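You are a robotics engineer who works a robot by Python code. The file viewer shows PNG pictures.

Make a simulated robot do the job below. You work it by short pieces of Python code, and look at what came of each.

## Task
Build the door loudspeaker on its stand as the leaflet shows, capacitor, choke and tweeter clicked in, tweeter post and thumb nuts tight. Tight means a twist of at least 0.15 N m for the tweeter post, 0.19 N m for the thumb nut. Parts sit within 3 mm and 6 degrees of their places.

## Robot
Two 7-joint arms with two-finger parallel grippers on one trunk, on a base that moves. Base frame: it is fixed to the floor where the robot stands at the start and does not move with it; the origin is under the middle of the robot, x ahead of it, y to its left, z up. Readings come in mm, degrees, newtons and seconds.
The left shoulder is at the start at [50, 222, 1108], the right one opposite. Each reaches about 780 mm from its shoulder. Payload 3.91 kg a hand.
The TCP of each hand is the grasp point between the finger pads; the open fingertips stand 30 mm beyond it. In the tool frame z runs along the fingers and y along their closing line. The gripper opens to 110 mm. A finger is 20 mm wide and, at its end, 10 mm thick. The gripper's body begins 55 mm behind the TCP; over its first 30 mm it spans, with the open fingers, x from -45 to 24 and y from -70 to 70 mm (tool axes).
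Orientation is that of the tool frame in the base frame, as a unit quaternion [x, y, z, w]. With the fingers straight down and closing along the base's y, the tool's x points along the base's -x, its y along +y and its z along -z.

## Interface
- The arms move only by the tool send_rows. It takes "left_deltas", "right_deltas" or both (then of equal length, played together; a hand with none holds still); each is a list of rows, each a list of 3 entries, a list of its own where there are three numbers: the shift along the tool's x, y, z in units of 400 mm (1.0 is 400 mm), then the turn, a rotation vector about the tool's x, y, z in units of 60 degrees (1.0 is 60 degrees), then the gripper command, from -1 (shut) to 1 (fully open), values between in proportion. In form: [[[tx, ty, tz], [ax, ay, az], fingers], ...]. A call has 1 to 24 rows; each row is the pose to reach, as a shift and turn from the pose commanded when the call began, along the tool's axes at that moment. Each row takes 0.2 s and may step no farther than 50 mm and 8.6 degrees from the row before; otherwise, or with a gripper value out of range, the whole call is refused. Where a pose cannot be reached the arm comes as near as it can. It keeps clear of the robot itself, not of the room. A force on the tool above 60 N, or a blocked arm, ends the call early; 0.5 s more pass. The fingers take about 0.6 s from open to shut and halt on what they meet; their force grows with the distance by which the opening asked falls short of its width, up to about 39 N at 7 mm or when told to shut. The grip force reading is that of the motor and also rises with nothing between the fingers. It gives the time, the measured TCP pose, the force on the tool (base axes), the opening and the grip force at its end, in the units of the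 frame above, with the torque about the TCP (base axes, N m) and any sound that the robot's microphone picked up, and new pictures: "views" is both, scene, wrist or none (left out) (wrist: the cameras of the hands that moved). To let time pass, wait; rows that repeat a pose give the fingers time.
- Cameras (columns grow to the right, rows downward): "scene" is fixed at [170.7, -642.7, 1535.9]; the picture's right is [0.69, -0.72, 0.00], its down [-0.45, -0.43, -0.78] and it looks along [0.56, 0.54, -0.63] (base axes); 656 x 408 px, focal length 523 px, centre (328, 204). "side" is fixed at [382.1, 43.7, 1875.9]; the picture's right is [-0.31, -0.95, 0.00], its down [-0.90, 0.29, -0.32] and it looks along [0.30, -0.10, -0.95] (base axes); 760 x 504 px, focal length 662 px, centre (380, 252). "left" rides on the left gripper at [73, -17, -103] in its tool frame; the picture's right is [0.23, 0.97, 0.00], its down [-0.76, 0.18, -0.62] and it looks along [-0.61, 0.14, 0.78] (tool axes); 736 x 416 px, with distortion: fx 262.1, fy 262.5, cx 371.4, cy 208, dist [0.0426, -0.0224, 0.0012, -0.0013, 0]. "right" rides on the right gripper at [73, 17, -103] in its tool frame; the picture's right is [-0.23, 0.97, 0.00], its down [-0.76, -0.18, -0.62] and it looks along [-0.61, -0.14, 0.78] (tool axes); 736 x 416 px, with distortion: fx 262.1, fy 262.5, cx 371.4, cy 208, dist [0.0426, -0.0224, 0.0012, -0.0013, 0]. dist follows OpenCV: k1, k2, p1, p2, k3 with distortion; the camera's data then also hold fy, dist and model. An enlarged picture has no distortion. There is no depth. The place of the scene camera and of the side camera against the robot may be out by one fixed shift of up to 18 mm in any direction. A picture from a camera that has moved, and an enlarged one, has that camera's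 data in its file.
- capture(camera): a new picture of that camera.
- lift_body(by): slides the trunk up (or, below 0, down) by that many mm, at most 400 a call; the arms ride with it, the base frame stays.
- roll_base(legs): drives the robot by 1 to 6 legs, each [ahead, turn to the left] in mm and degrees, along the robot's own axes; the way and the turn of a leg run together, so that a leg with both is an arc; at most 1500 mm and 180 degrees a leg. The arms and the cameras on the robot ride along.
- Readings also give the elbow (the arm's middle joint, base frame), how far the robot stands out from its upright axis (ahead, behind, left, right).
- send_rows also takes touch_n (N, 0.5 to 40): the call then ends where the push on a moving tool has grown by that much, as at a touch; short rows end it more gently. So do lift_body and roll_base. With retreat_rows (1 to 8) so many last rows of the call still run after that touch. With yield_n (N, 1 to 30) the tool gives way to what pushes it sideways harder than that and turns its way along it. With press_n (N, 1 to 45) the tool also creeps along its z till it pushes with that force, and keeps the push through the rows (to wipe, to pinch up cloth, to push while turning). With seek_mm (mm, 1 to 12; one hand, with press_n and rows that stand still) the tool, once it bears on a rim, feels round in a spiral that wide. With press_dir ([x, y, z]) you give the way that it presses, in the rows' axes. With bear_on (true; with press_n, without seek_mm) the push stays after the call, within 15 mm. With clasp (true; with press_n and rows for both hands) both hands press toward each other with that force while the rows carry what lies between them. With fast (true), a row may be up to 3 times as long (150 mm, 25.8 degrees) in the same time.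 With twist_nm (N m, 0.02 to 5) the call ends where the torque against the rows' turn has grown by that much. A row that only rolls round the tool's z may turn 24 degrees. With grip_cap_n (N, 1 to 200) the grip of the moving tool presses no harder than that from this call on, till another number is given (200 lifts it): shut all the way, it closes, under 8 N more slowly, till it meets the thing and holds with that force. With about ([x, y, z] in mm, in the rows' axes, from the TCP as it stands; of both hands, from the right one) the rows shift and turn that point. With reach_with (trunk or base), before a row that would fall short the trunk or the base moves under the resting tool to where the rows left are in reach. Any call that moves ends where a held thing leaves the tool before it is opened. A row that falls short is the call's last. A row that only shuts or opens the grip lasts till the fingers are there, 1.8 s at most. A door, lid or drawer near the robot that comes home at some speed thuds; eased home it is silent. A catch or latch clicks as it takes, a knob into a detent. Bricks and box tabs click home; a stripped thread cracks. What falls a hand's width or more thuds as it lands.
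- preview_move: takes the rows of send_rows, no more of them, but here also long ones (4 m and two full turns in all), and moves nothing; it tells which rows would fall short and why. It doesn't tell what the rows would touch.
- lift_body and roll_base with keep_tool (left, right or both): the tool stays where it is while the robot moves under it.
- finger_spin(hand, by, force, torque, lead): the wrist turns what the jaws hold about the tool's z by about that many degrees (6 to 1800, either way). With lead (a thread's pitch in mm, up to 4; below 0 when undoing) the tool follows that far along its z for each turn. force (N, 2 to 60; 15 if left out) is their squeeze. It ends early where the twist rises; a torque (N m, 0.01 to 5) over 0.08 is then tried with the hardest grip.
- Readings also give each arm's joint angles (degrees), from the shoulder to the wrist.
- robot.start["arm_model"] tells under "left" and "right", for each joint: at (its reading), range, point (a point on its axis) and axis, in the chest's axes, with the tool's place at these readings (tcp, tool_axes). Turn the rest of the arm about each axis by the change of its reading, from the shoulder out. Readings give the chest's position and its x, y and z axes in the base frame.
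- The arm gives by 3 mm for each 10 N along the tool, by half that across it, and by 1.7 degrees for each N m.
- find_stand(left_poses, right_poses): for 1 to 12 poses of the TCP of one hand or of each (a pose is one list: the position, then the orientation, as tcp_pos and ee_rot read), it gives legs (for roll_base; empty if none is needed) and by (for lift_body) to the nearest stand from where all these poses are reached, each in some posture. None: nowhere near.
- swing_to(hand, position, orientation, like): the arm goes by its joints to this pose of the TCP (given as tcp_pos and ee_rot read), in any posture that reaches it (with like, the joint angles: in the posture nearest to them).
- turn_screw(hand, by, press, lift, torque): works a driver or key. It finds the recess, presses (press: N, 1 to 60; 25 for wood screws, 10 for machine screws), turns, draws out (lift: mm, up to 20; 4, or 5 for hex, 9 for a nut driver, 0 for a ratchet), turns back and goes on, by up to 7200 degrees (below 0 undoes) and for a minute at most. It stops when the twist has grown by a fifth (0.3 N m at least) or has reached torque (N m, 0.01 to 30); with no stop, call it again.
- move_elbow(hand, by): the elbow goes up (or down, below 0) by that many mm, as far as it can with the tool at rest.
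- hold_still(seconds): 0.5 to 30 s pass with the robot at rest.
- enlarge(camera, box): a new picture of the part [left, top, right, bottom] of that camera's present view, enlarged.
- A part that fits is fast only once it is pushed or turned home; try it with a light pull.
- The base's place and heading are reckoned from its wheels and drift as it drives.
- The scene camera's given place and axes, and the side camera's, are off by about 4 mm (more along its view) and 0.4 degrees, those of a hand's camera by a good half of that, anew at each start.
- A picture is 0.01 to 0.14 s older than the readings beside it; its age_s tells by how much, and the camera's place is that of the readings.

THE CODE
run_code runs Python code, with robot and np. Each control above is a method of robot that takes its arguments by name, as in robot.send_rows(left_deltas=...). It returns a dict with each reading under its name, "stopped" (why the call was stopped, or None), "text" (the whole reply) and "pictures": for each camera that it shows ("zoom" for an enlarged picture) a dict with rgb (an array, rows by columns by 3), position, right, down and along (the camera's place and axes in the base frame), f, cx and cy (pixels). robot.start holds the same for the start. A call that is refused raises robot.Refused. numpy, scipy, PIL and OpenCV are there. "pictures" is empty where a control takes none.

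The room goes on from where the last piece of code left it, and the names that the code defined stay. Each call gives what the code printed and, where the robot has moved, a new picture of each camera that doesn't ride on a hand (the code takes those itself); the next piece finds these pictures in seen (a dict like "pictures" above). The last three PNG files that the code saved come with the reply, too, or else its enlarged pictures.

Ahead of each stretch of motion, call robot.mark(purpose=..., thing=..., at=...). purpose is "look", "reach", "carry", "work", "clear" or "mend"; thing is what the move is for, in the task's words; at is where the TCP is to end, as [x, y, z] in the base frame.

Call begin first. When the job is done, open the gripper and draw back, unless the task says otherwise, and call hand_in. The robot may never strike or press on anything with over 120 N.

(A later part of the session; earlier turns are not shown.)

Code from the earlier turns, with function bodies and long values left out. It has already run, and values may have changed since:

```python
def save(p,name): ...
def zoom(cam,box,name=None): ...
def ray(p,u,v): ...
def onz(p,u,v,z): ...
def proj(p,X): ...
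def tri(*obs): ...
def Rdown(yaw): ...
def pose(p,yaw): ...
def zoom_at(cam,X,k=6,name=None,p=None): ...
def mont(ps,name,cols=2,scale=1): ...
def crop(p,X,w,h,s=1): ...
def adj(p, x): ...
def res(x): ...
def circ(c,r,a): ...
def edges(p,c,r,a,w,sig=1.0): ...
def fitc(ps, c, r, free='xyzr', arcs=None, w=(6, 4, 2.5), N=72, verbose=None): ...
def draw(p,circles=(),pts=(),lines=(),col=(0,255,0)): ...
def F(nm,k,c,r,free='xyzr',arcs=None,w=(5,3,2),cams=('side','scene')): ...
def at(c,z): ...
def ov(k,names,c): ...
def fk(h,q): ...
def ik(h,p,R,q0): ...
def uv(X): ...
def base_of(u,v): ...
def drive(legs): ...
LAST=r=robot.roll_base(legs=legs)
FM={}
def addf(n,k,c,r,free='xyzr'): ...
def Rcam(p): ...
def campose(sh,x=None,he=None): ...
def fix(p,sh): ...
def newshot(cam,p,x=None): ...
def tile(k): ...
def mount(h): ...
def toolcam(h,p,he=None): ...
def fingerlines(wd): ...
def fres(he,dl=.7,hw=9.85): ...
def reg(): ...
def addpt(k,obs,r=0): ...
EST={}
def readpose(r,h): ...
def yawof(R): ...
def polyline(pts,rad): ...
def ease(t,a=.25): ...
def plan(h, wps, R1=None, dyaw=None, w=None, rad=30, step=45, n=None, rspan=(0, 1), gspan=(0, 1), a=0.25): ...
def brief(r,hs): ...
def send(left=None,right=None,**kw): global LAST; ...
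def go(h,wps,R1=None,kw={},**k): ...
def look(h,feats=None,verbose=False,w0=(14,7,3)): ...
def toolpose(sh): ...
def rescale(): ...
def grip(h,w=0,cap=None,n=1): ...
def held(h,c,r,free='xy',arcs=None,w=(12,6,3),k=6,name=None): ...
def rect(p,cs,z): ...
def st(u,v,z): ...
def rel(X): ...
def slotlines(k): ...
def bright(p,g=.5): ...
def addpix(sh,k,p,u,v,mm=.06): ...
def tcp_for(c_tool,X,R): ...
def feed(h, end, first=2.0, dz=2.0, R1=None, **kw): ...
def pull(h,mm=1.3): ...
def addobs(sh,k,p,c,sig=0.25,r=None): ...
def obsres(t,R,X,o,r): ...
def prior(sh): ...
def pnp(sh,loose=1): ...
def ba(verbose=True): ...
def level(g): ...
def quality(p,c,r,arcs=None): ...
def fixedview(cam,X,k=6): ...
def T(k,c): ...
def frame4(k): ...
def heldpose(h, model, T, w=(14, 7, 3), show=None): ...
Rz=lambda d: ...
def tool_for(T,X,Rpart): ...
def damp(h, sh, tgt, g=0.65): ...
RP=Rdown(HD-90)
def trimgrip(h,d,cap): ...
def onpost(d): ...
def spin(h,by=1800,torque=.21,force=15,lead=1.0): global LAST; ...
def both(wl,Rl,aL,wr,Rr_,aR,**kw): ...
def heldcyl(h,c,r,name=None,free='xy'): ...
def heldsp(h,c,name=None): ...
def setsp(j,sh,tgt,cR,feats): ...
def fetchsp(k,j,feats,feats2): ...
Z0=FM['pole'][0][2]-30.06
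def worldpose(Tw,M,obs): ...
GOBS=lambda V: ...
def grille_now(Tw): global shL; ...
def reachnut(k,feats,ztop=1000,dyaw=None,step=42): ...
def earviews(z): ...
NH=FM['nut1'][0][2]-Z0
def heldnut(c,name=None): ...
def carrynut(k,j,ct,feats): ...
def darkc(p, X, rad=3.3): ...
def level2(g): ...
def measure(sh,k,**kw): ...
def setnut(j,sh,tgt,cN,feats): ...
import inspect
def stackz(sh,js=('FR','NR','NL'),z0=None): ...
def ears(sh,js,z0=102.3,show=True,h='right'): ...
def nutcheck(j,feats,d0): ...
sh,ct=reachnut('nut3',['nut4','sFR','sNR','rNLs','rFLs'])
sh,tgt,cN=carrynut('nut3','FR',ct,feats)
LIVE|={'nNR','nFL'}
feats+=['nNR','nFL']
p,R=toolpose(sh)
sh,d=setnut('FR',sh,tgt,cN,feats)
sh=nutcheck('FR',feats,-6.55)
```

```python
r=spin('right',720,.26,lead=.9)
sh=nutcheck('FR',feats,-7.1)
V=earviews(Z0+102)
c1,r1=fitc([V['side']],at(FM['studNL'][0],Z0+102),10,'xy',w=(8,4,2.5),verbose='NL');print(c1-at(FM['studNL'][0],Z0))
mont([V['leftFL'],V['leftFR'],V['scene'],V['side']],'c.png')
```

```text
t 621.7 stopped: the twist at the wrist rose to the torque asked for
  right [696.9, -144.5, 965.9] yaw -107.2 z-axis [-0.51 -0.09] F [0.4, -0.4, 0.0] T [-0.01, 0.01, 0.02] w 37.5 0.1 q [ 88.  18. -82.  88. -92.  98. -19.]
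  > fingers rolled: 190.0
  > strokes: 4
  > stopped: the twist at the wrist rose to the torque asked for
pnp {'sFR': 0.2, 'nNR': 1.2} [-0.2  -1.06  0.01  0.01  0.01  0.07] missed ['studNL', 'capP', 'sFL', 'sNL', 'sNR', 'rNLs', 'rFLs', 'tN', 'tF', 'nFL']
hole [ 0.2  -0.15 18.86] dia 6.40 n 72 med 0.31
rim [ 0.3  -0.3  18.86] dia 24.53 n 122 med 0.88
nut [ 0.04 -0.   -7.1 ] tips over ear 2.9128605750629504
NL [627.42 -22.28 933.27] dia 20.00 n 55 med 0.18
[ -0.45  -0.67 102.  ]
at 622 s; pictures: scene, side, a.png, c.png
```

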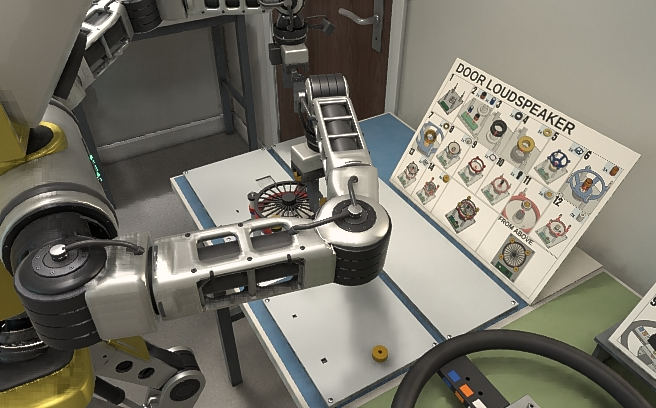

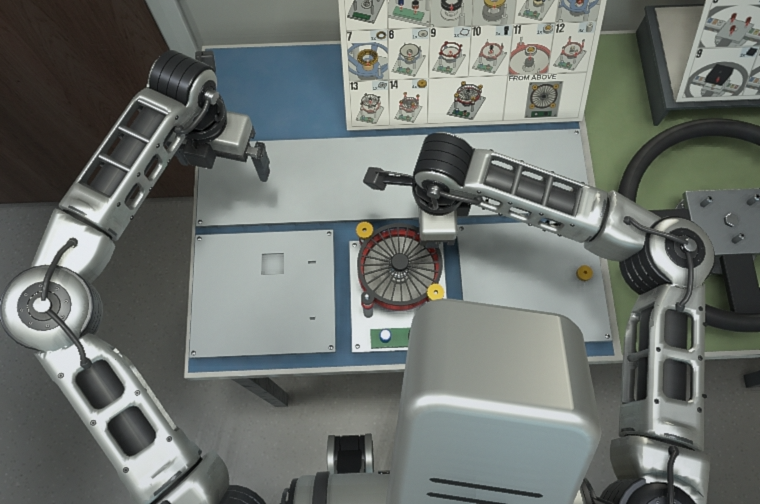

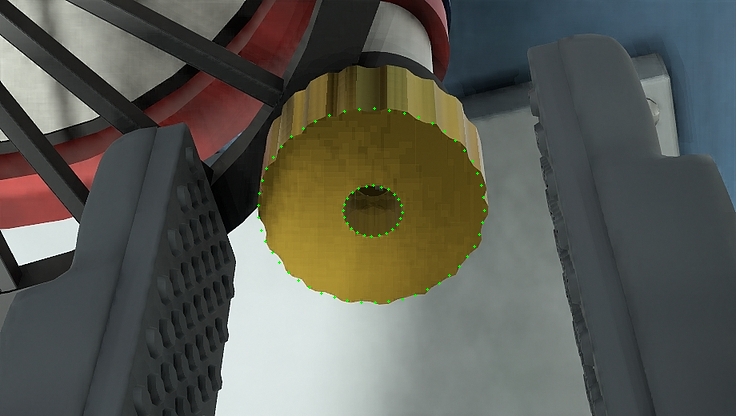

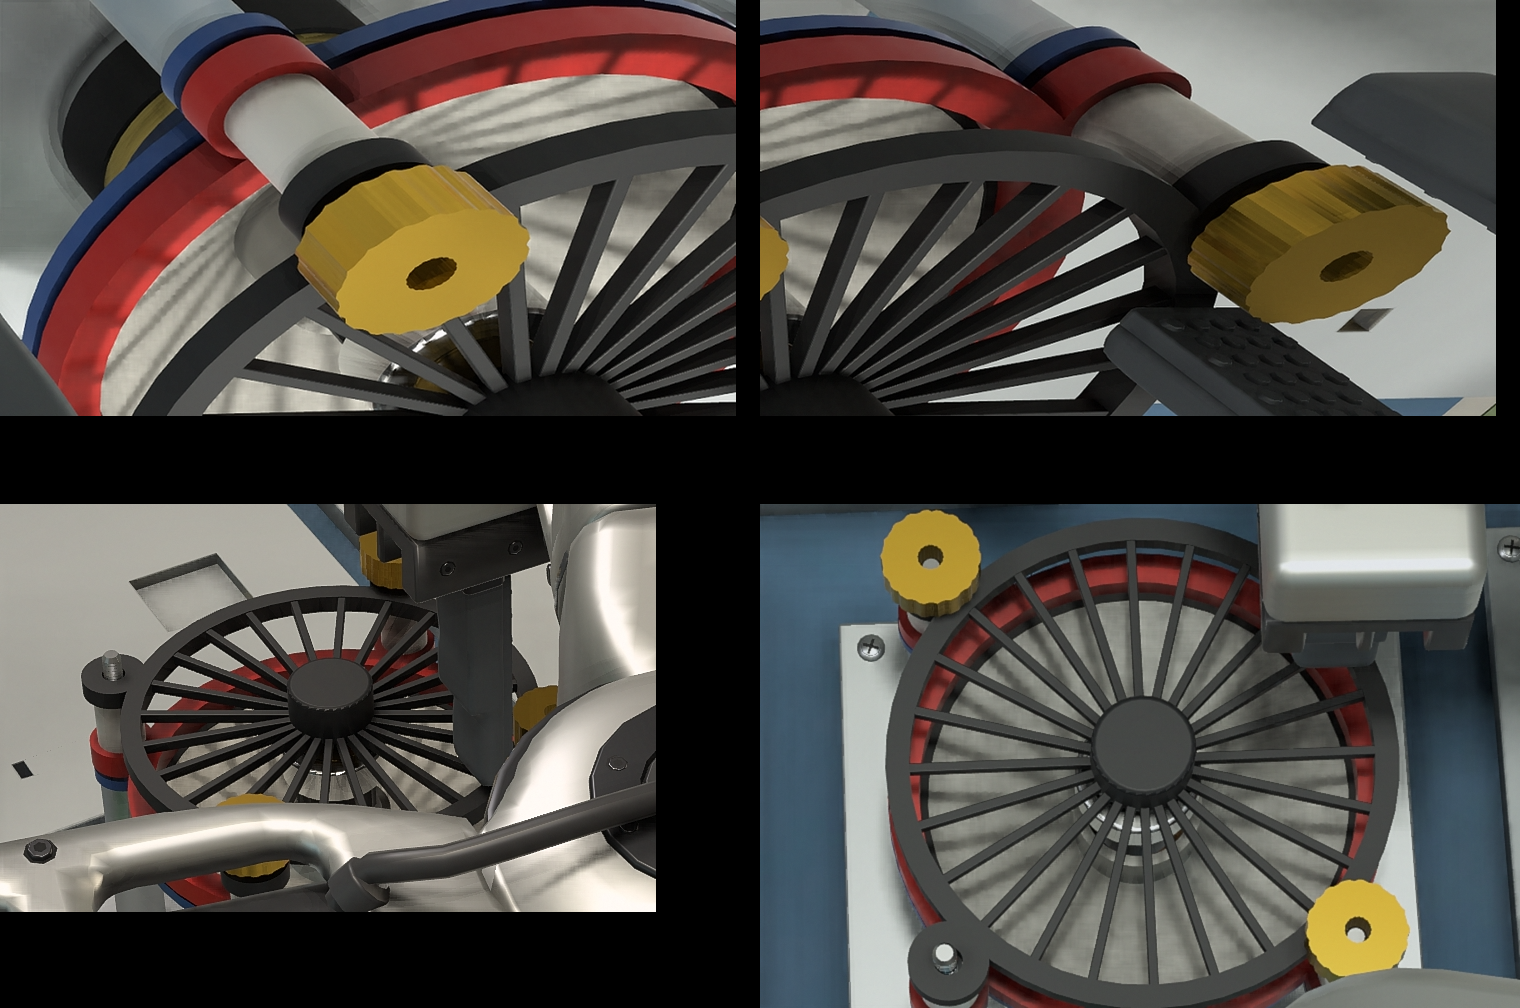

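```python
EST['right']=toolpose(sh)
FM['nFR']=[FM['studFR'][0]+[0,0,NH-7.12],3.2];LIVE.add('nFR');feats.append('nFR')
print([k for k in FM if k.startswith('r')])
sh,ct=reachnut('nut4',['sFR','sNR','rNLs','rFLs'])
save(sh['full'],'a.png')
```

```text
['rFL', 'rFR', 'rNL', 'rNR', 'ringP', 'rNLs', 'rFLs']
t 624.7 stopped: None
  right [579.6, -375.7, 889.3] yaw -105.5 z-axis [-0.02 -0.16] F [0.1, 0.1, -0.2] T [0.01, 0.01, -0.03] w 36.0 0.1 q [ 76.  64. -82. 111. -98.  88. -44.]
  > right joints allow a turn about the tool's z of: [210.0, -120.0]
pnp {'nut4': 1.7} [ 0.33  1.1   0.33  0.04 -0.01 -0.  ] missed ['sFR', 'sNR', 'rNLs', 'rFLs']
t 625.7 stopped: None
  right [579.4, -374.8, 864.3] yaw -105.5 z-axis [-0.37  0.3 ] F [-0.2, -0.5, -0.1] T [-0.04, -0.03, 0.0] w 36.0 0.0 q [ 74.  64. -84. 110. -99.  85. -44.]
  > right joints allow a turn about the tool's z of: [210.0, -120.0]
pnp {'nut4': 0.8} [-0.24  0.53  0.51  0.01  0.01 -0.01] missed ['sFR', 'sNR', 'rNLs', 'rFLs']
nut4 in tool [-1.1  -0.33 21.14] tips over tray 5.195711891726319
at 626 s; pictures: scene, side, a.png
```

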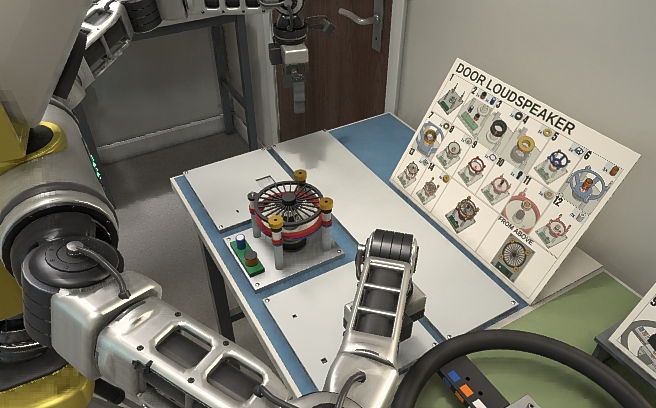

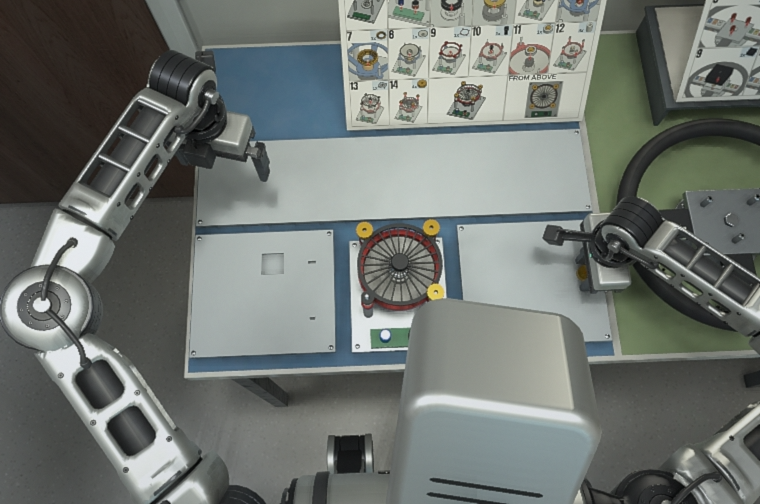

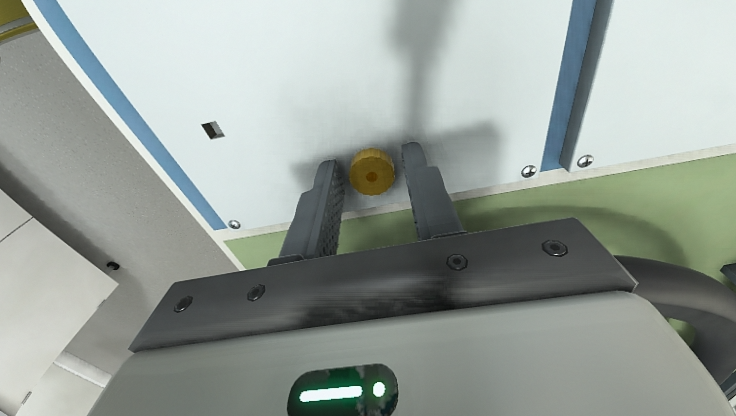

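```python
for z in(18.5,19.5,20.5,21.1):
    c=np.array([ -1.1+(21.14-z)*.6,-.2,z]);c=heldnut(c)
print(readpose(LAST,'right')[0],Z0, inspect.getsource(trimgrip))
```

```text
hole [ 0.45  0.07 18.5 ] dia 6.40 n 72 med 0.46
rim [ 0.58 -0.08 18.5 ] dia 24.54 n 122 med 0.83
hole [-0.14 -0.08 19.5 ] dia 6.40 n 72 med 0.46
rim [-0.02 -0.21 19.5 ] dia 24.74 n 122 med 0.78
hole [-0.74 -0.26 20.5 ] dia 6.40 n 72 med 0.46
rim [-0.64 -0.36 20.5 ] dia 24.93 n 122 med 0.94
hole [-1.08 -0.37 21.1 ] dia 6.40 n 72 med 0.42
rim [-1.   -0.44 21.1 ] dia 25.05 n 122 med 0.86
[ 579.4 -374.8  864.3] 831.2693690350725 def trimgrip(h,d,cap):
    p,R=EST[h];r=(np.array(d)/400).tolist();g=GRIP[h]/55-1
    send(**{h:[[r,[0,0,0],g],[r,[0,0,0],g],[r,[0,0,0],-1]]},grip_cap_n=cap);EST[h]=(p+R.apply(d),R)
at 626 s; pictures: 1348_zoom.png, 1350_zoom.png, 1352_zoom.png
```

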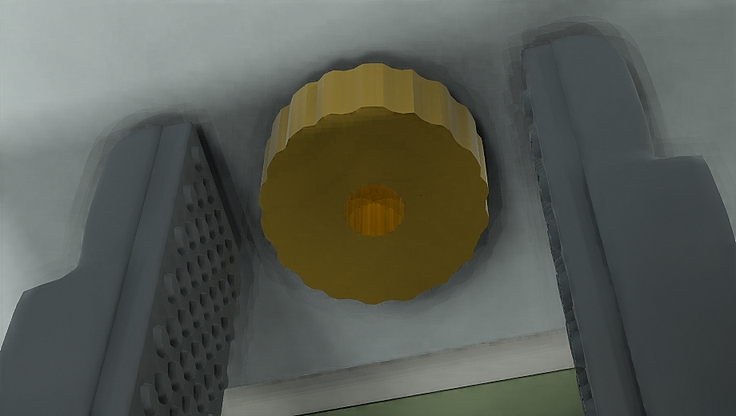

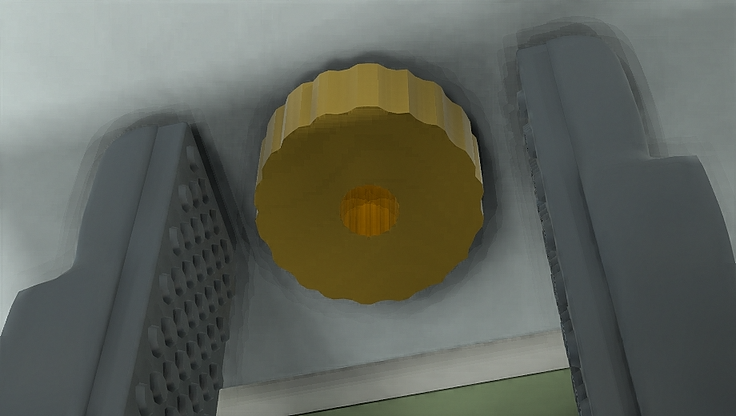

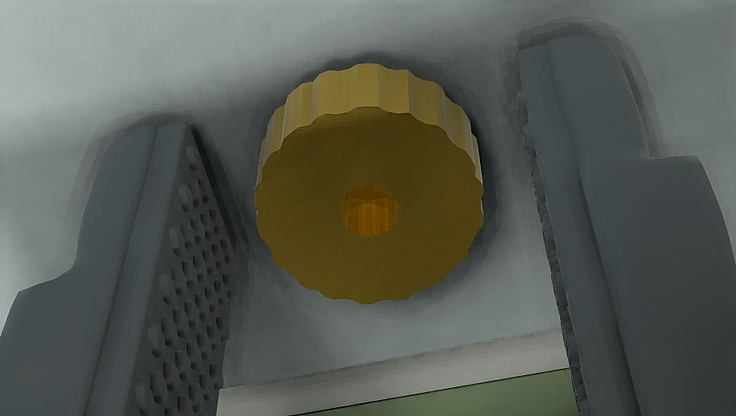

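```python
ct=np.array([.42,.05,18.55]);R=EST['right'][1];EST['right']=(FM['nut4'][0]-R.apply(ct),R)
sh,tgt,cN=carrynut('nut4','NL',ct,[f for f in feats if f!='studNL'])
```

```text
t 626.6 stopped: None
  right [579.5, -375.0, 864.2] yaw -105.5 z-axis [-0.37  0.3 ] F [0.6, -0.1, 0.0] T [0.03, 0.0, 0.0] w 23.9 23.0 q [ 74.  64. -84. 110. -99.  85. -44.]
  > right joints allow a turn about the tool's z of: [210.0, -120.0]
hole [ 0.54 -0.12 18.55] dia 6.40 n 70 med 0.36
rim [ 0.63 -0.29 18.55] dia 24.62 n 122 med 0.90
t 630.6 stopped: None
  right [628.7, -20.0, 979.8] yaw -105.8 z-axis [0.04 0.32] F [-0.2, 0.2, -1.5] T [-0.01, 0.01, -0.01] w 23.9 22.2 q [ 94.   4. -85.  96. -86.  95.   2.]
  > right joints allow a turn about the tool's z of: [170.0, -170.0]
pnp {'capP': 0.5, 'sFL': 0.7, 'sNL': 0.2, 'rNLs': 0.4, 'tN': 0.5, 'nFL': 1.1} [ 0.17  0.23  0.25  0.06 -0.02 -0.08] missed ['sFR', 'sNR', 'rFLs', 'tF', 'nNR', 'nFR']
hole [ 0.55 -0.12 18.55] dia 6.40 n 72 med 0.25
rim [ 0.63 -0.29 18.55] dia 24.63 n 121 med 0.91
over stud [0.69 0.37 5.87] [0.27 0.26 0.13 0.06 0.06 0.04]
at 631 s; pictures: scene, side, a.png, b.png
```

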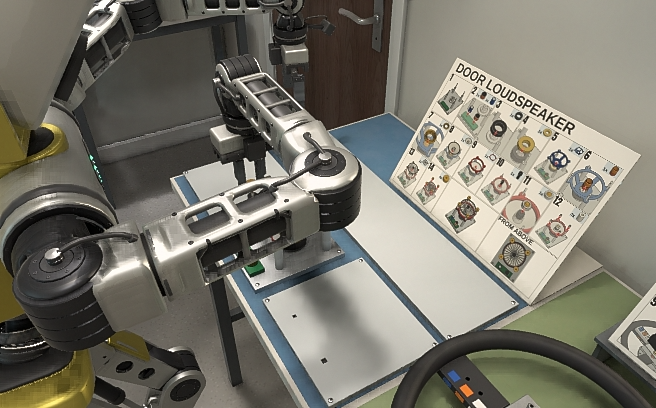

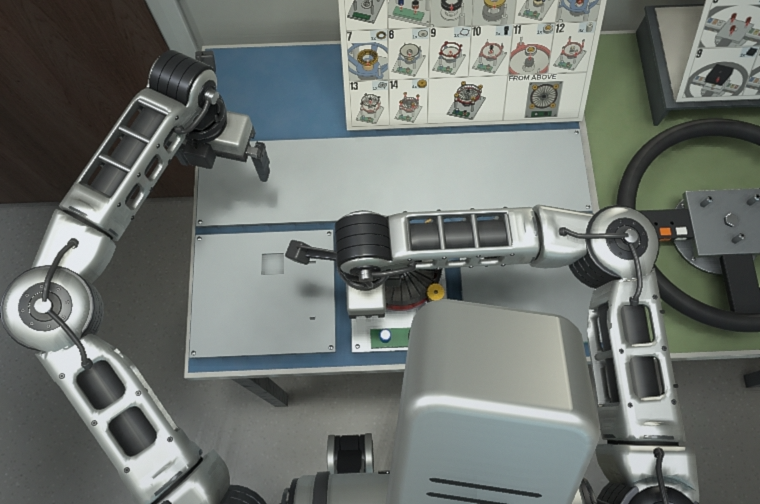

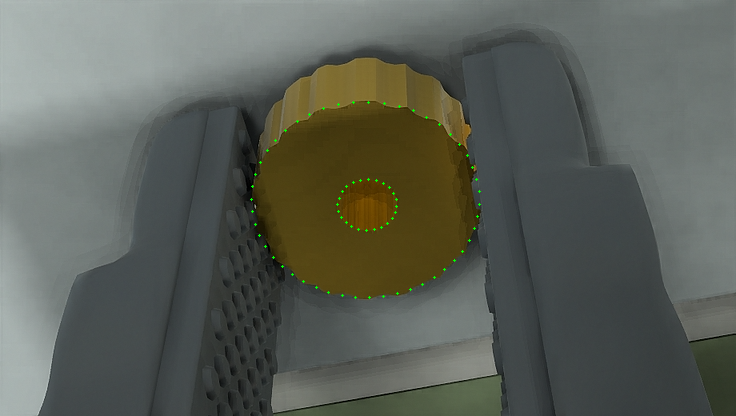

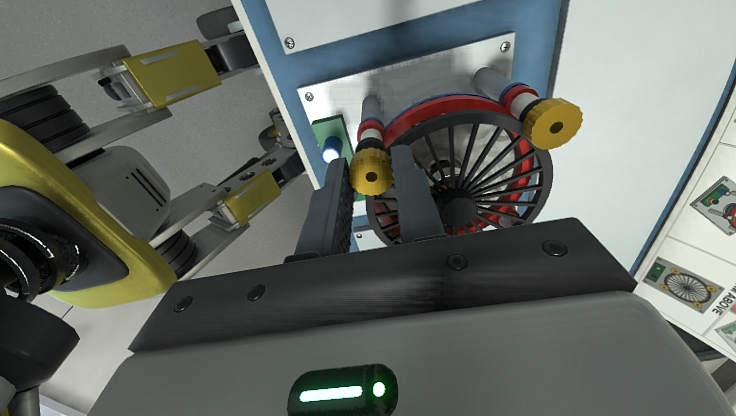

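```python
feats=[f for f in feats if f!='studNL']
sh,d=setnut('NL',sh,tgt,cN,feats)
save(sh['full'],'a.png')
```

```text
t 633.0 stopped: stopped in row 7 (right hand): the force on the tool changed by as much as was asked; the commanded pose now lies on the row's line, as far along as the tool got
  right [628.2, -21.1, 970.6] yaw -105.8 z-axis [ 0.28 -0.37] F [0.3, 0.3, -0.3] T [0.08, -0.04, -0.04] w 23.8 22.3 q [ 93.   3. -86.  96. -87.  94.   2.]
  > right joints allow a turn about the tool's z of: [170.0, -170.0]
  > stopped in row 7 (right hand): the force on the tool changed by as much as was asked; the commanded pose now lies on the row's line, as far along as the tool got
pnp {'sFL': 0.8, 'sNL': 0.4, 'rNLs': 0.5, 'tN': 0.2, 'nFL': 1.1} [ 0.58 -0.59  0.96  0.1   0.    0.02] missed ['capP', 'sFR', 'sNR', 'rFLs', 'tF', 'nNR', 'nFR']
hole [ 0.89 -0.04 18.55] dia 6.40 n 72 med 0.28
rim [ 0.94 -0.26 18.55] dia 24.51 n 122 med 1.03
nut on stud [ 0.24 -0.11 -3.43] tilt [ 0.19 -0.22]
at 633 s; pictures: scene, side, a.png
```

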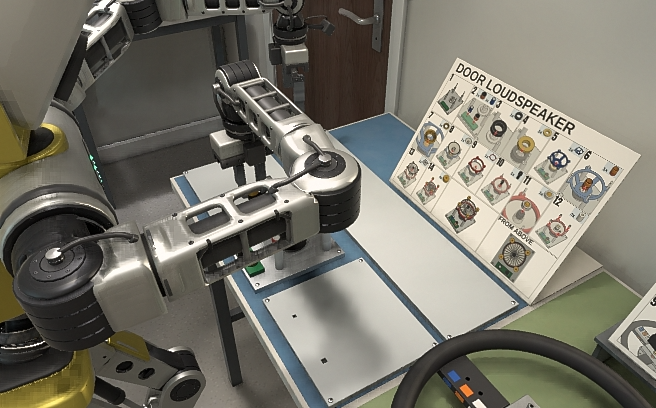

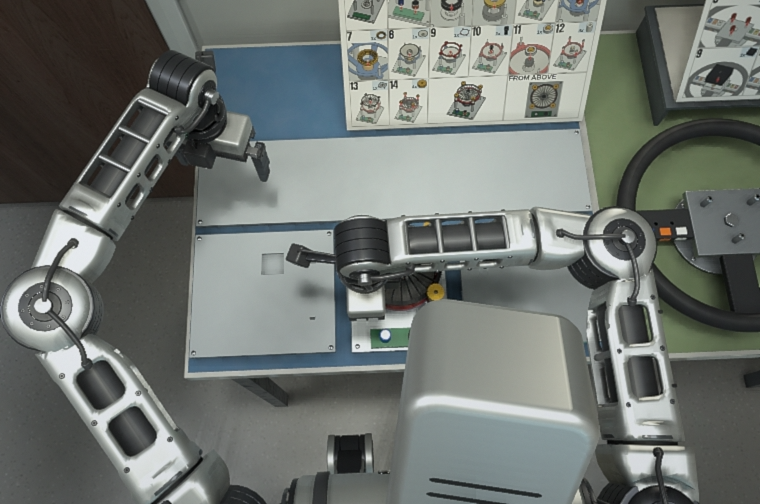

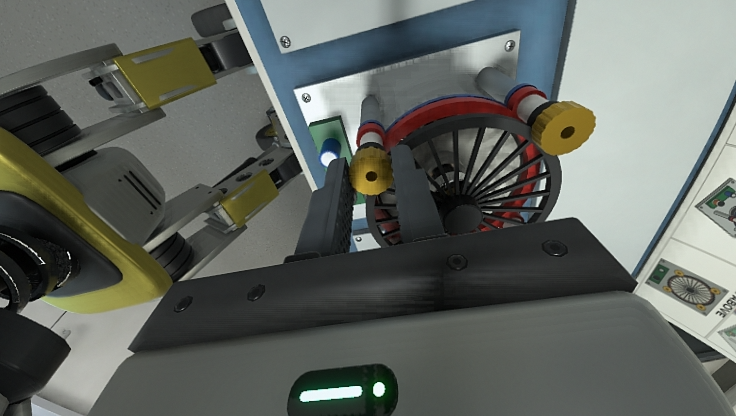

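```python
r=spin('right',1800,.26,lead=.8)
sh=nutcheck('NL',feats,-6.6)
```

```text
t 697.9 stopped: None
  right [627.8, -21.0, 965.9] yaw 103.2 z-axis [-0.54 -0.31] F [0.4, 0.1, 0.4] T [-0.05, 0.01, 0.02] w 38.1 0.1 q [ 96.   3. -90.  95. -83.  90. 153.]
  > fingers rolled: 1230.0
  > strokes: 8
pnp {'capP': 1.4, 'nFL': 1.5} [-0.67 -1.02  0.06 -0.06  0.06  0.04] missed ['sFL', 'sNL', 'sFR', 'sNR', 'rNLs', 'rFLs', 'tN', 'tF', 'nNR', 'nFR']
hole [ 0.04 -0.01 18.75] dia 6.40 n 72 med 0.27
rim [ 0.08 -0.24 18.75] dia 24.56 n 122 med 0.94
nut [ 0.03 -0.23 -6.6 ] tips over ear 3.2504711367477057
at 698 s; pictures: scene, side, a.png
```

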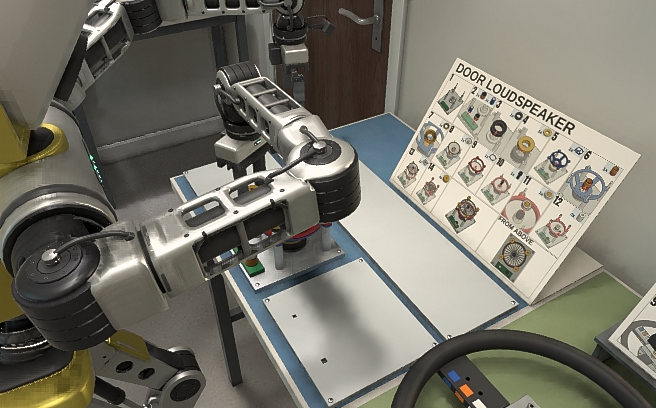

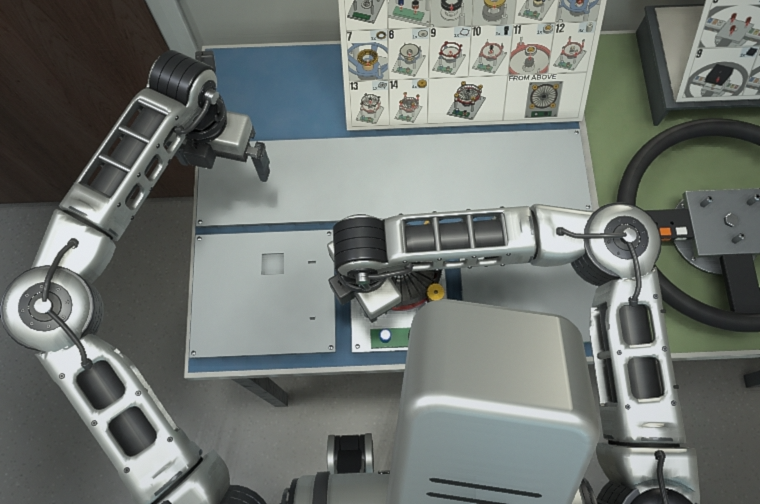

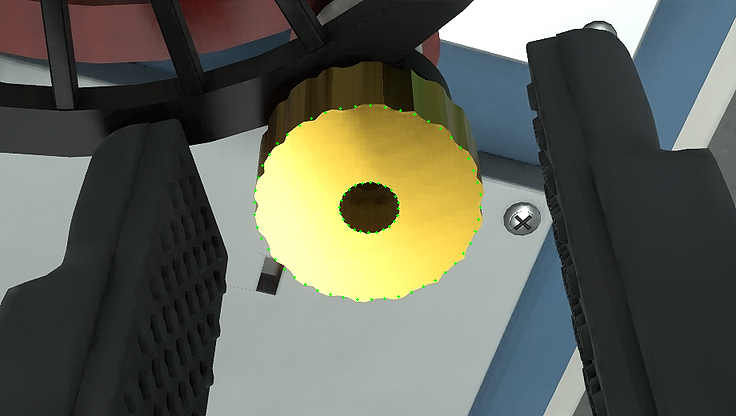

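```python
r=spin('right',720,.26,lead=.8)
sh=nutcheck('NL',feats,-7.1)
V=earviews(Z0+102)
mont([V['leftFL'],V['leftFR'],V['scene'],V['side']],'c.png')
```

```text
t 731.0 stopped: the twist at the wrist rose to the torque asked for
  right [627.5, -20.8, 965.7] yaw 132.8 z-axis [-0.51 -0.03] F [-0.2, 0.0, 0.4] T [0.0, -0.03, -0.02] w 38.3 0.1 q [ 95.   4. -89.  95. -84.  91. 123.]
  > fingers rolled: 320.0
  > strokes: 4
  > stopped: the twist at the wrist rose to the torque asked for
pnp {'sNL': 0.2, 'nNR': 1.0} [-1.05 -0.96  0.19 -0.02  0.   -0.03] missed ['capP', 'sFL', 'sFR', 'sNR', 'rNLs', 'rFLs', 'tN', 'tF', 'nFL', 'nFR']
hole [ 0.74  0.03 18.7 ] dia 6.40 n 72 med 0.25
rim [ 0.62 -0.06 18.7 ] dia 24.40 n 121 med 0.84
nut [-0.06 -0.56 -7.1 ] tips over ear 2.706047755698478
at 731 s; pictures: scene, side, a.png, c.png
```

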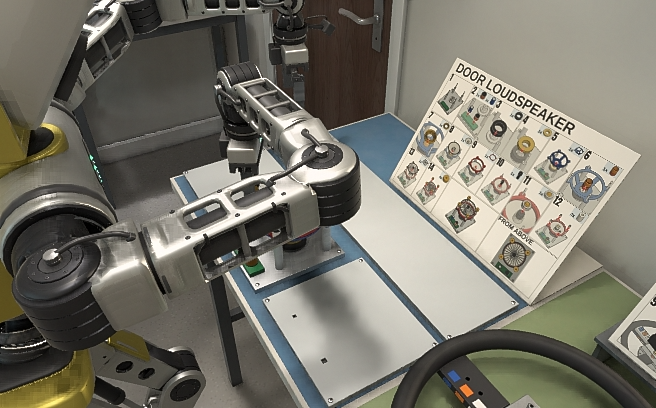

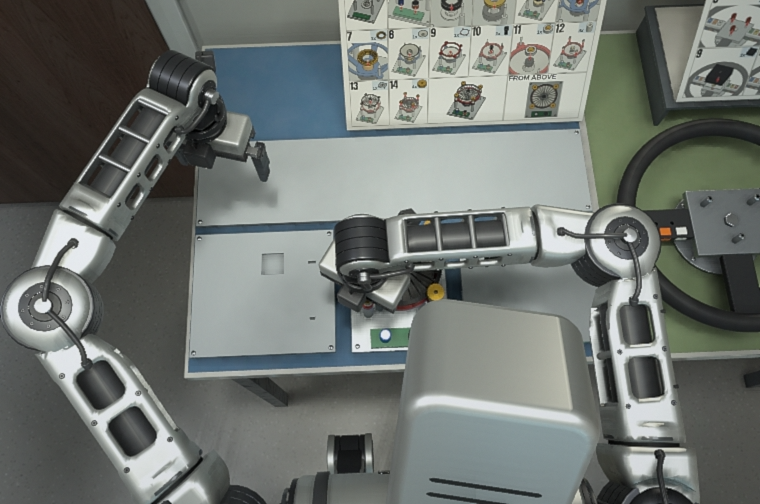

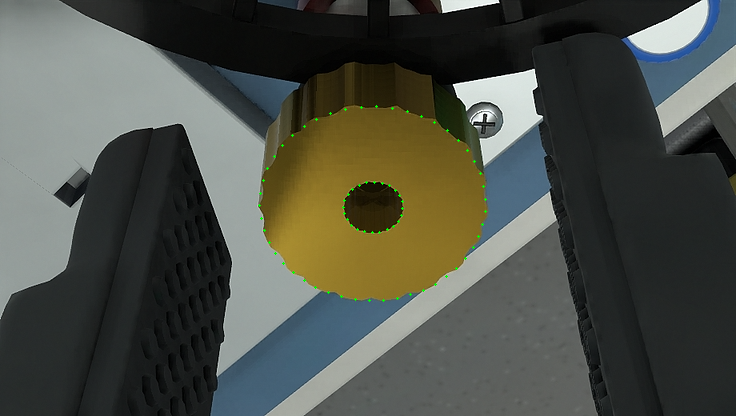

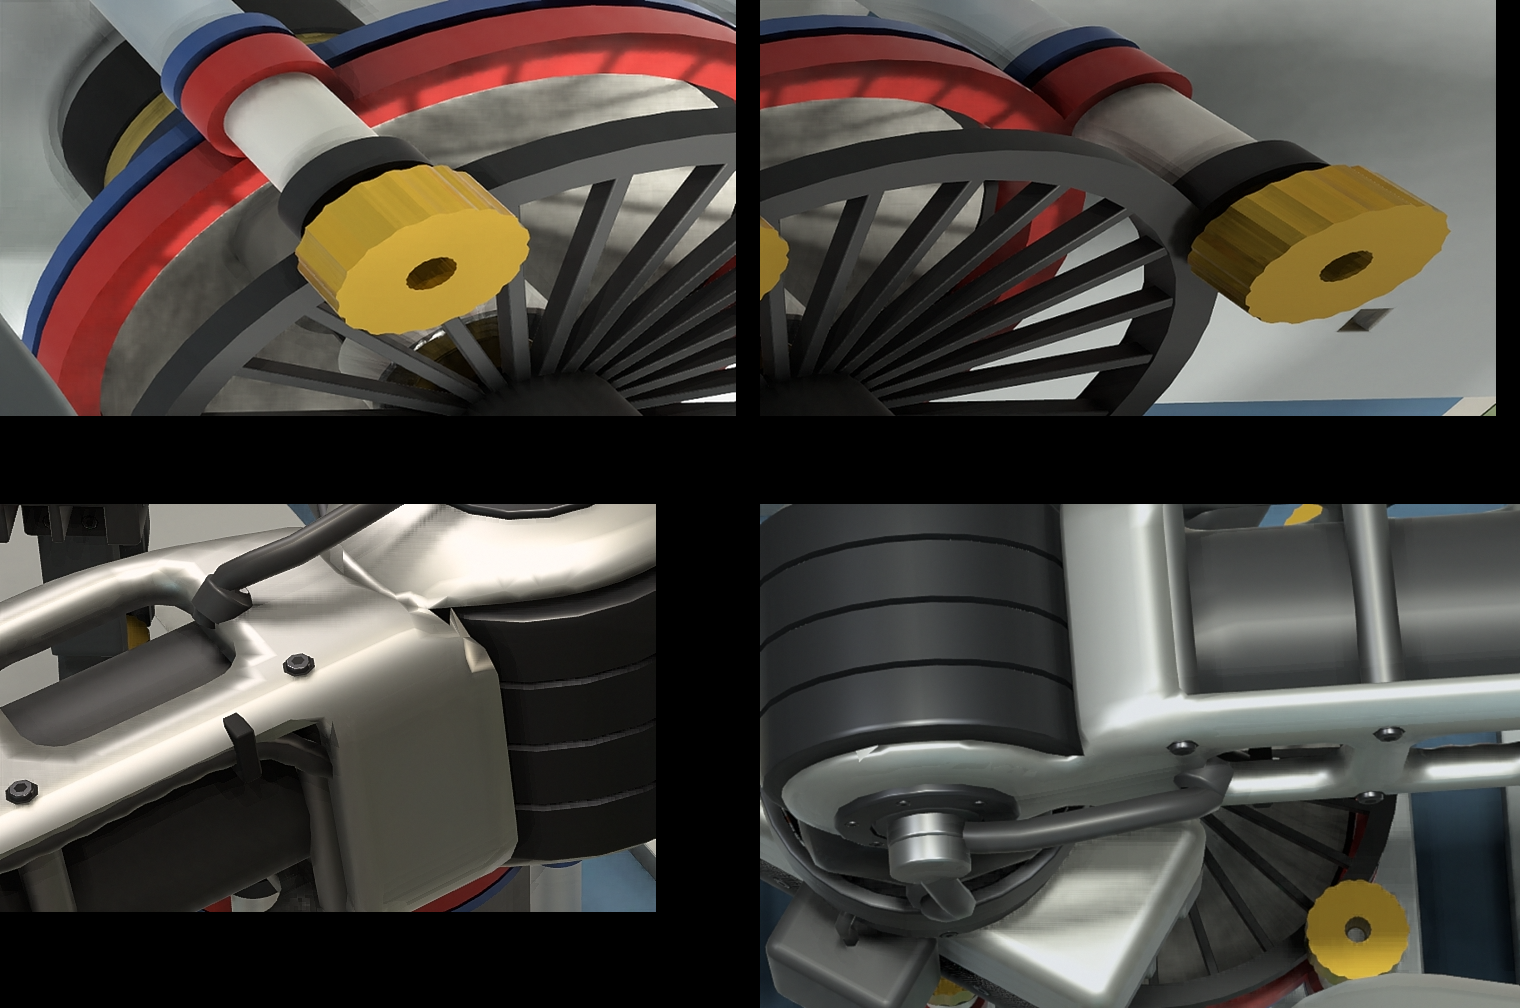

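```python
EST['right']=toolpose(sh)
FM['nNL']=[FM['studNL'][0]+[0,0,NH-7.12],3.2];LIVE.add('nNL');feats.append('nNL')
p,R=EST['right'];tgt=at(FM['studFL'][0],Z0+102+3.2+30)
robot.mark(purpose='reach',thing='thumb nut',at=tgt.tolist())
hov=tgt+[0,0,19]
rows=plan('right',[at(p,997),at(tgt,997),hov],RP,dyaw=(yawof(RP)-yawof(R))%360,rad=[14,11],step=30)
pv=robot.preview_move(right_deltas=rows)['text'];assert 'short' not in pv,pv
print(len(rows))
send(right=rows)
sh=look('right',feats,w0=(14,7,3));print(toolpose(sh)[0]-hov);damp('right',sh,hov,.7)
assert np.linalg.norm((toolpose(sh)[0]-hov)[:2])<3.5
go('right',[tgt],RP,step=9,kw=dict(touch_n=5))
sh=nutcheck('FL',feats,-6.6)
```

```text
16
t 734.4 stopped: None
  right [722.9, -47.8, 984.2] yaw -105.6 z-axis [-0.2 -0.3] F [0.4, -0.2, -0.1] T [-0.02, 0.0, 0.02] w 38.3 0.1 q [ 94.  -1. -86.  70. -87.  96. -19.]
  > right joints allow a turn about the tool's z of: [190.0, -150.0]
pnp {'sNL': 0.7, 'tN': 0.8, 'nFL': 1.4, 'nNL': 1.5} [-0.19  0.69 -0.76  0.04 -0.12  0.07] missed ['capP', 'sFL', 'sFR', 'sNR', 'rNLs', 'rFLs', 'tF', 'nNR', 'nFR']
[0.09 0.8  0.24]
t 735.7 stopped: None
  right [724.4, -48.5, 966.5] yaw -105.7 z-axis [0.18 0.14] F [0.3, 1.1, 0.6] T [-0.02, 0.01, -0.02] w 38.3 0.0 q [ 93.  -0. -87.  71. -89.  94. -18.]
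  > right joints allow a turn about the tool's z of: [190.0, -150.0]
pnp {'sFL': 1.5, 'sNL': 0.9, 'tN': 1.3, 'tF': 0.9, 'nFL': 1.7, 'nNL': 1.8} [-1.08  0.37  0.22  0.    0.04  0.11] missed ['capP', 'sFR', 'sNR', 'rNLs', 'rFLs', 'nNR', 'nFR']
hole [-0.22 -0.43 19.03] dia 6.40 n 72 med 0.28
rim [-0.39 -0.46 19.03] dia 24.54 n 122 med 0.82
nut [ 0.13  0.17 -6.6 ] tips over ear 3.513316550340278
at 736 s; pictures: scene, side, a.png
```

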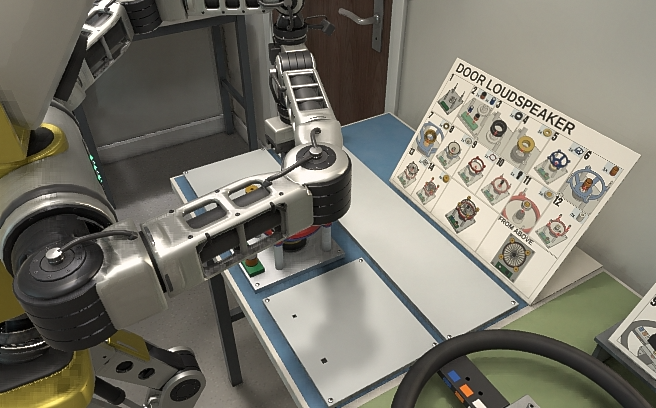

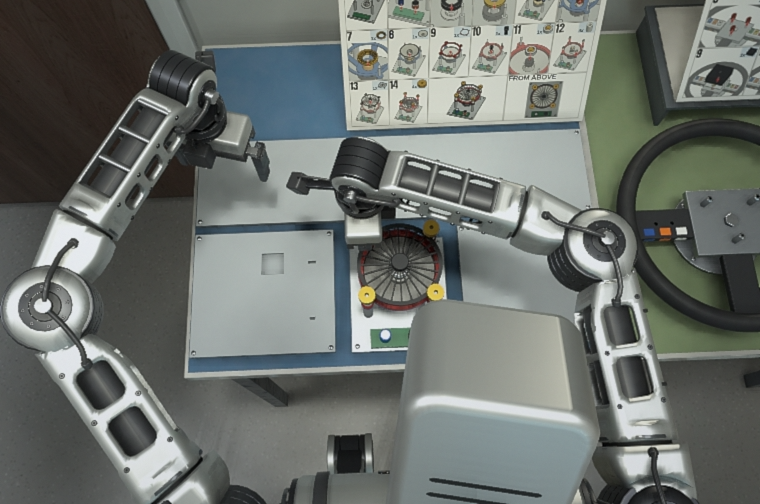

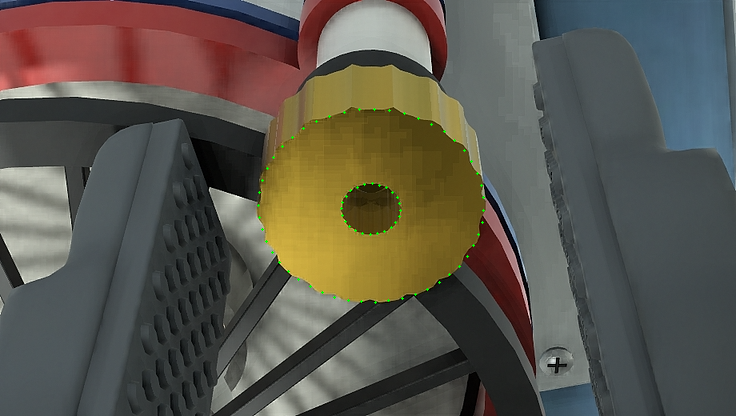

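```python
V0=earviews(Z0+102)
robot.mark(purpose='work',thing='thumb nut',at=[724.3,-49,965.8])
r=spin('right',720,.26,lead=1.0)
sh=nutcheck('FL',feats,-7.1)
V=earviews(Z0+102)
mont([V['leftFL'],V['leftFR'],V0['side'],V['side']],'c.png')
print(r['text'][-200:])
```

```text
t 775.2 stopped: the twist at the wrist rose to the torque asked for
  right [725.0, -48.2, 964.6] yaw 91.2 z-axis [0.08 0.24] F [-0.4, 0.9, 0.2] T [0.01, 0.01, 0.01] w 37.5 0.1 q [ 95.  -0. -90.  71. -86.  91. 145.]
  > fingers rolled: 517.0
  > strokes: 5
  > stopped: the twist at the wrist rose to the torque asked for
pnp {'sFL': 0.6, 'nFL': 1.0, 'nNL': 1.2} [ 0.15  1.16  0.43 -0.04  0.02  0.04] missed ['capP', 'sNL', 'sFR', 'sNR', 'rNLs', 'rFLs', 'tN', 'tF', 'nNR', 'nFR']
hole [ 0.28 -0.08 17.98] dia 6.40 n 72 med 0.25
rim [ 0.12 -0.06 17.98] dia 24.50 n 122 med 0.78
nut [ 0.    0.14 -7.1 ] tips over ear 1.9699284456872874
sition: [267.6, 10.2, 1122.1]
chest axes: [[0.9614, -0.2753, 0.0], [0.2753, 0.9614, 0.0], [0.0, 0.0, 1.0]]
fingers rolled: 517.0
strokes: 5
stopped: the twist at the wrist rose to the torque asked for
at 775 s; pictures: scene, side, a.png, c.png
```

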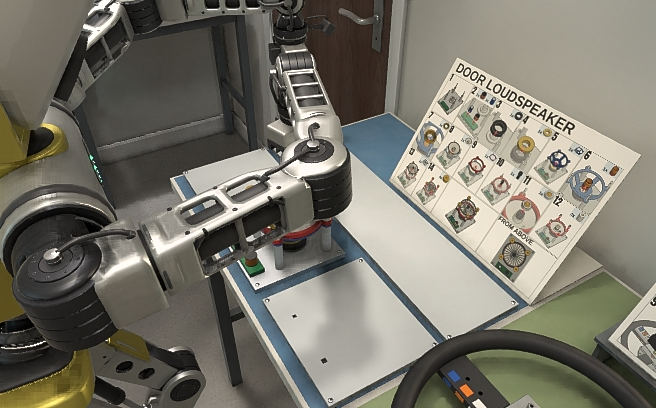

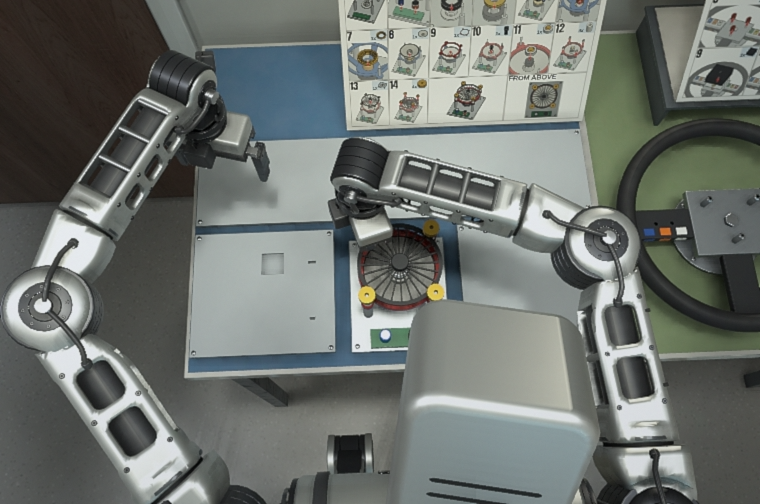

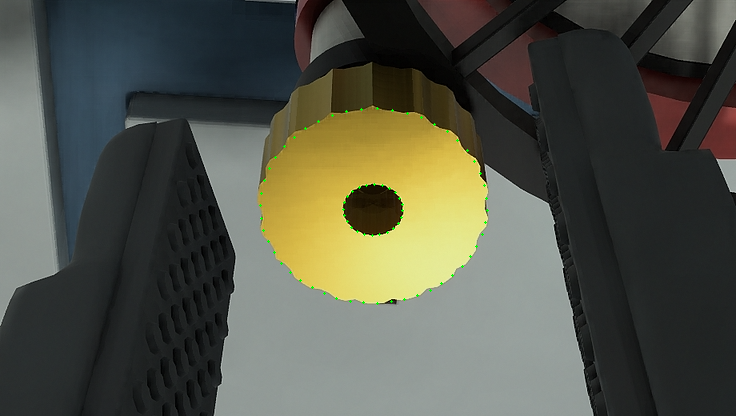

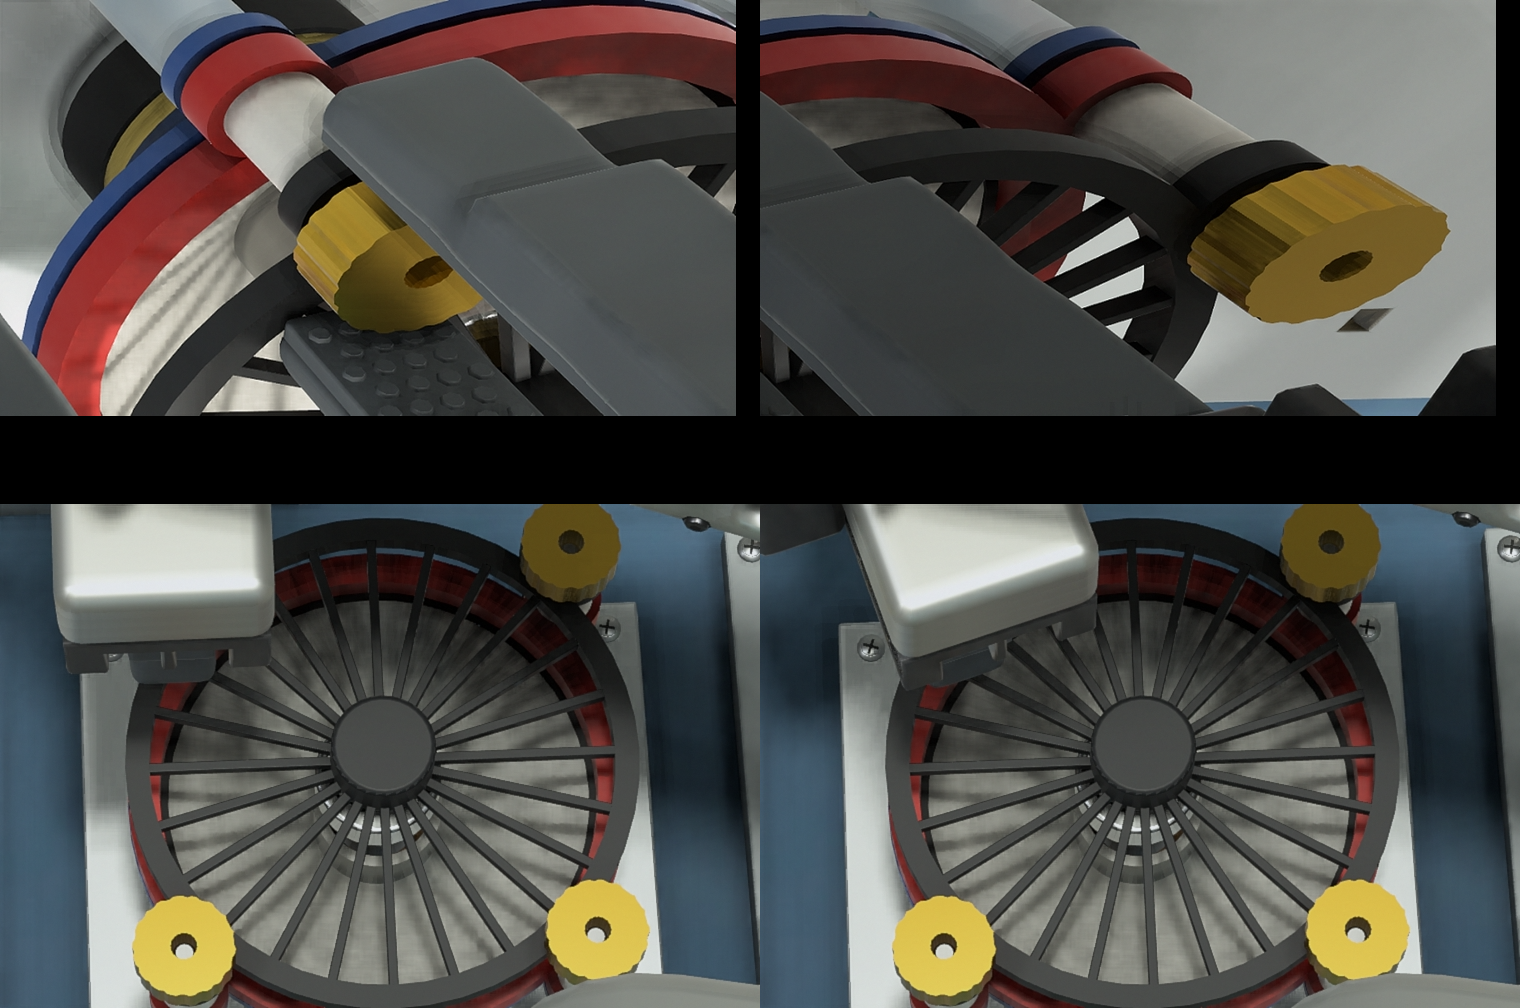

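```python
EST['right']=toolpose(sh)
FM['nFL']=[FM['studFL'][0]+[0,0,NH-7.12],3.2]
p,R=EST['right'];tgt=at(FM['studFR'][0],Z0+102+3.0+30)
robot.mark(purpose='reach',thing='thumb nut',at=tgt.tolist())
hov=tgt+[0,0,19];R1=Rdown(yawof(R)+60)
print(yawof(R1))
rows=plan('right',[at(p,997),at(tgt,997),hov],R1,dyaw=60,rad=[14,11],step=26)
pv=robot.preview_move(right_deltas=rows)['text'];assert 'short' not in pv,pv
print(len(rows))
send(right=rows)
sh=look('right',feats,w0=(14,7,3));print(toolpose(sh)[0]-hov);damp('right',sh,hov,.7)
assert np.linalg.norm((toolpose(sh)[0]-hov)[:2])<3.5
go('right',[tgt],R1,step=9,kw=dict(touch_n=5))
sh=nutcheck('FR',feats,-7.1)
```

```text
151.08798126270608
8
t 777.3 stopped: None
  right [697.3, -144.5, 983.2] yaw 151.2 z-axis [0.09 0.33] F [-0.3, -0.1, 0.2] T [-0.01, -0.01, 0.03] w 37.5 0.1 q [ 95.  18. -87.  88. -85.  95.  83.]
  > right joints allow a turn about the tool's z of: [90.0, -250.0]
pnp {'sFL': 0.9, 'sFR': 0.9, 'rNLs': 0.5, 'rFLs': 1.4, 'tF': 1.3, 'nFL': 1.2, 'nFR': 1.4} [-0.65  0.26 -0.36 -0.12 -0.09 -0.09] missed ['capP', 'sNL', 'sNR', 'tN', 'nNR', 'nNL']
[-0.37  0.09 -0.72]
t 778.3 stopped: None
  right [696.5, -145.7, 965.5] yaw 151.1 z-axis [-0.36 -0.03] F [1.2, 0.2, -0.2] T [-0.06, 0.02, -0.04] w 37.5 0.1 q [ 93.  18. -88.  88. -87.  93.  83.]
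  > right joints allow a turn about the tool's z of: [90.0, -250.0]
pnp {'sFL': 1.3, 'sFR': 1.1, 'rNLs': 0.3, 'rFLs': 1.0, 'nFL': 0.9, 'nFR': 1.2} [ 0.7  -0.4   1.27 -0.03 -0.12 -0.  ] missed ['capP', 'sNL', 'sNR', 'tN', 'tF', 'nNR', 'nNL']
hole [ 0.23 -0.18 18.67] dia 6.40 n 72 med 0.27
rim [ 0.18 -0.36 18.67] dia 24.53 n 119 med 1.06
nut [ 0.   -0.04 -7.1 ] tips over ear 2.7293108137638455
at 778 s; pictures: scene, side, a.png
```

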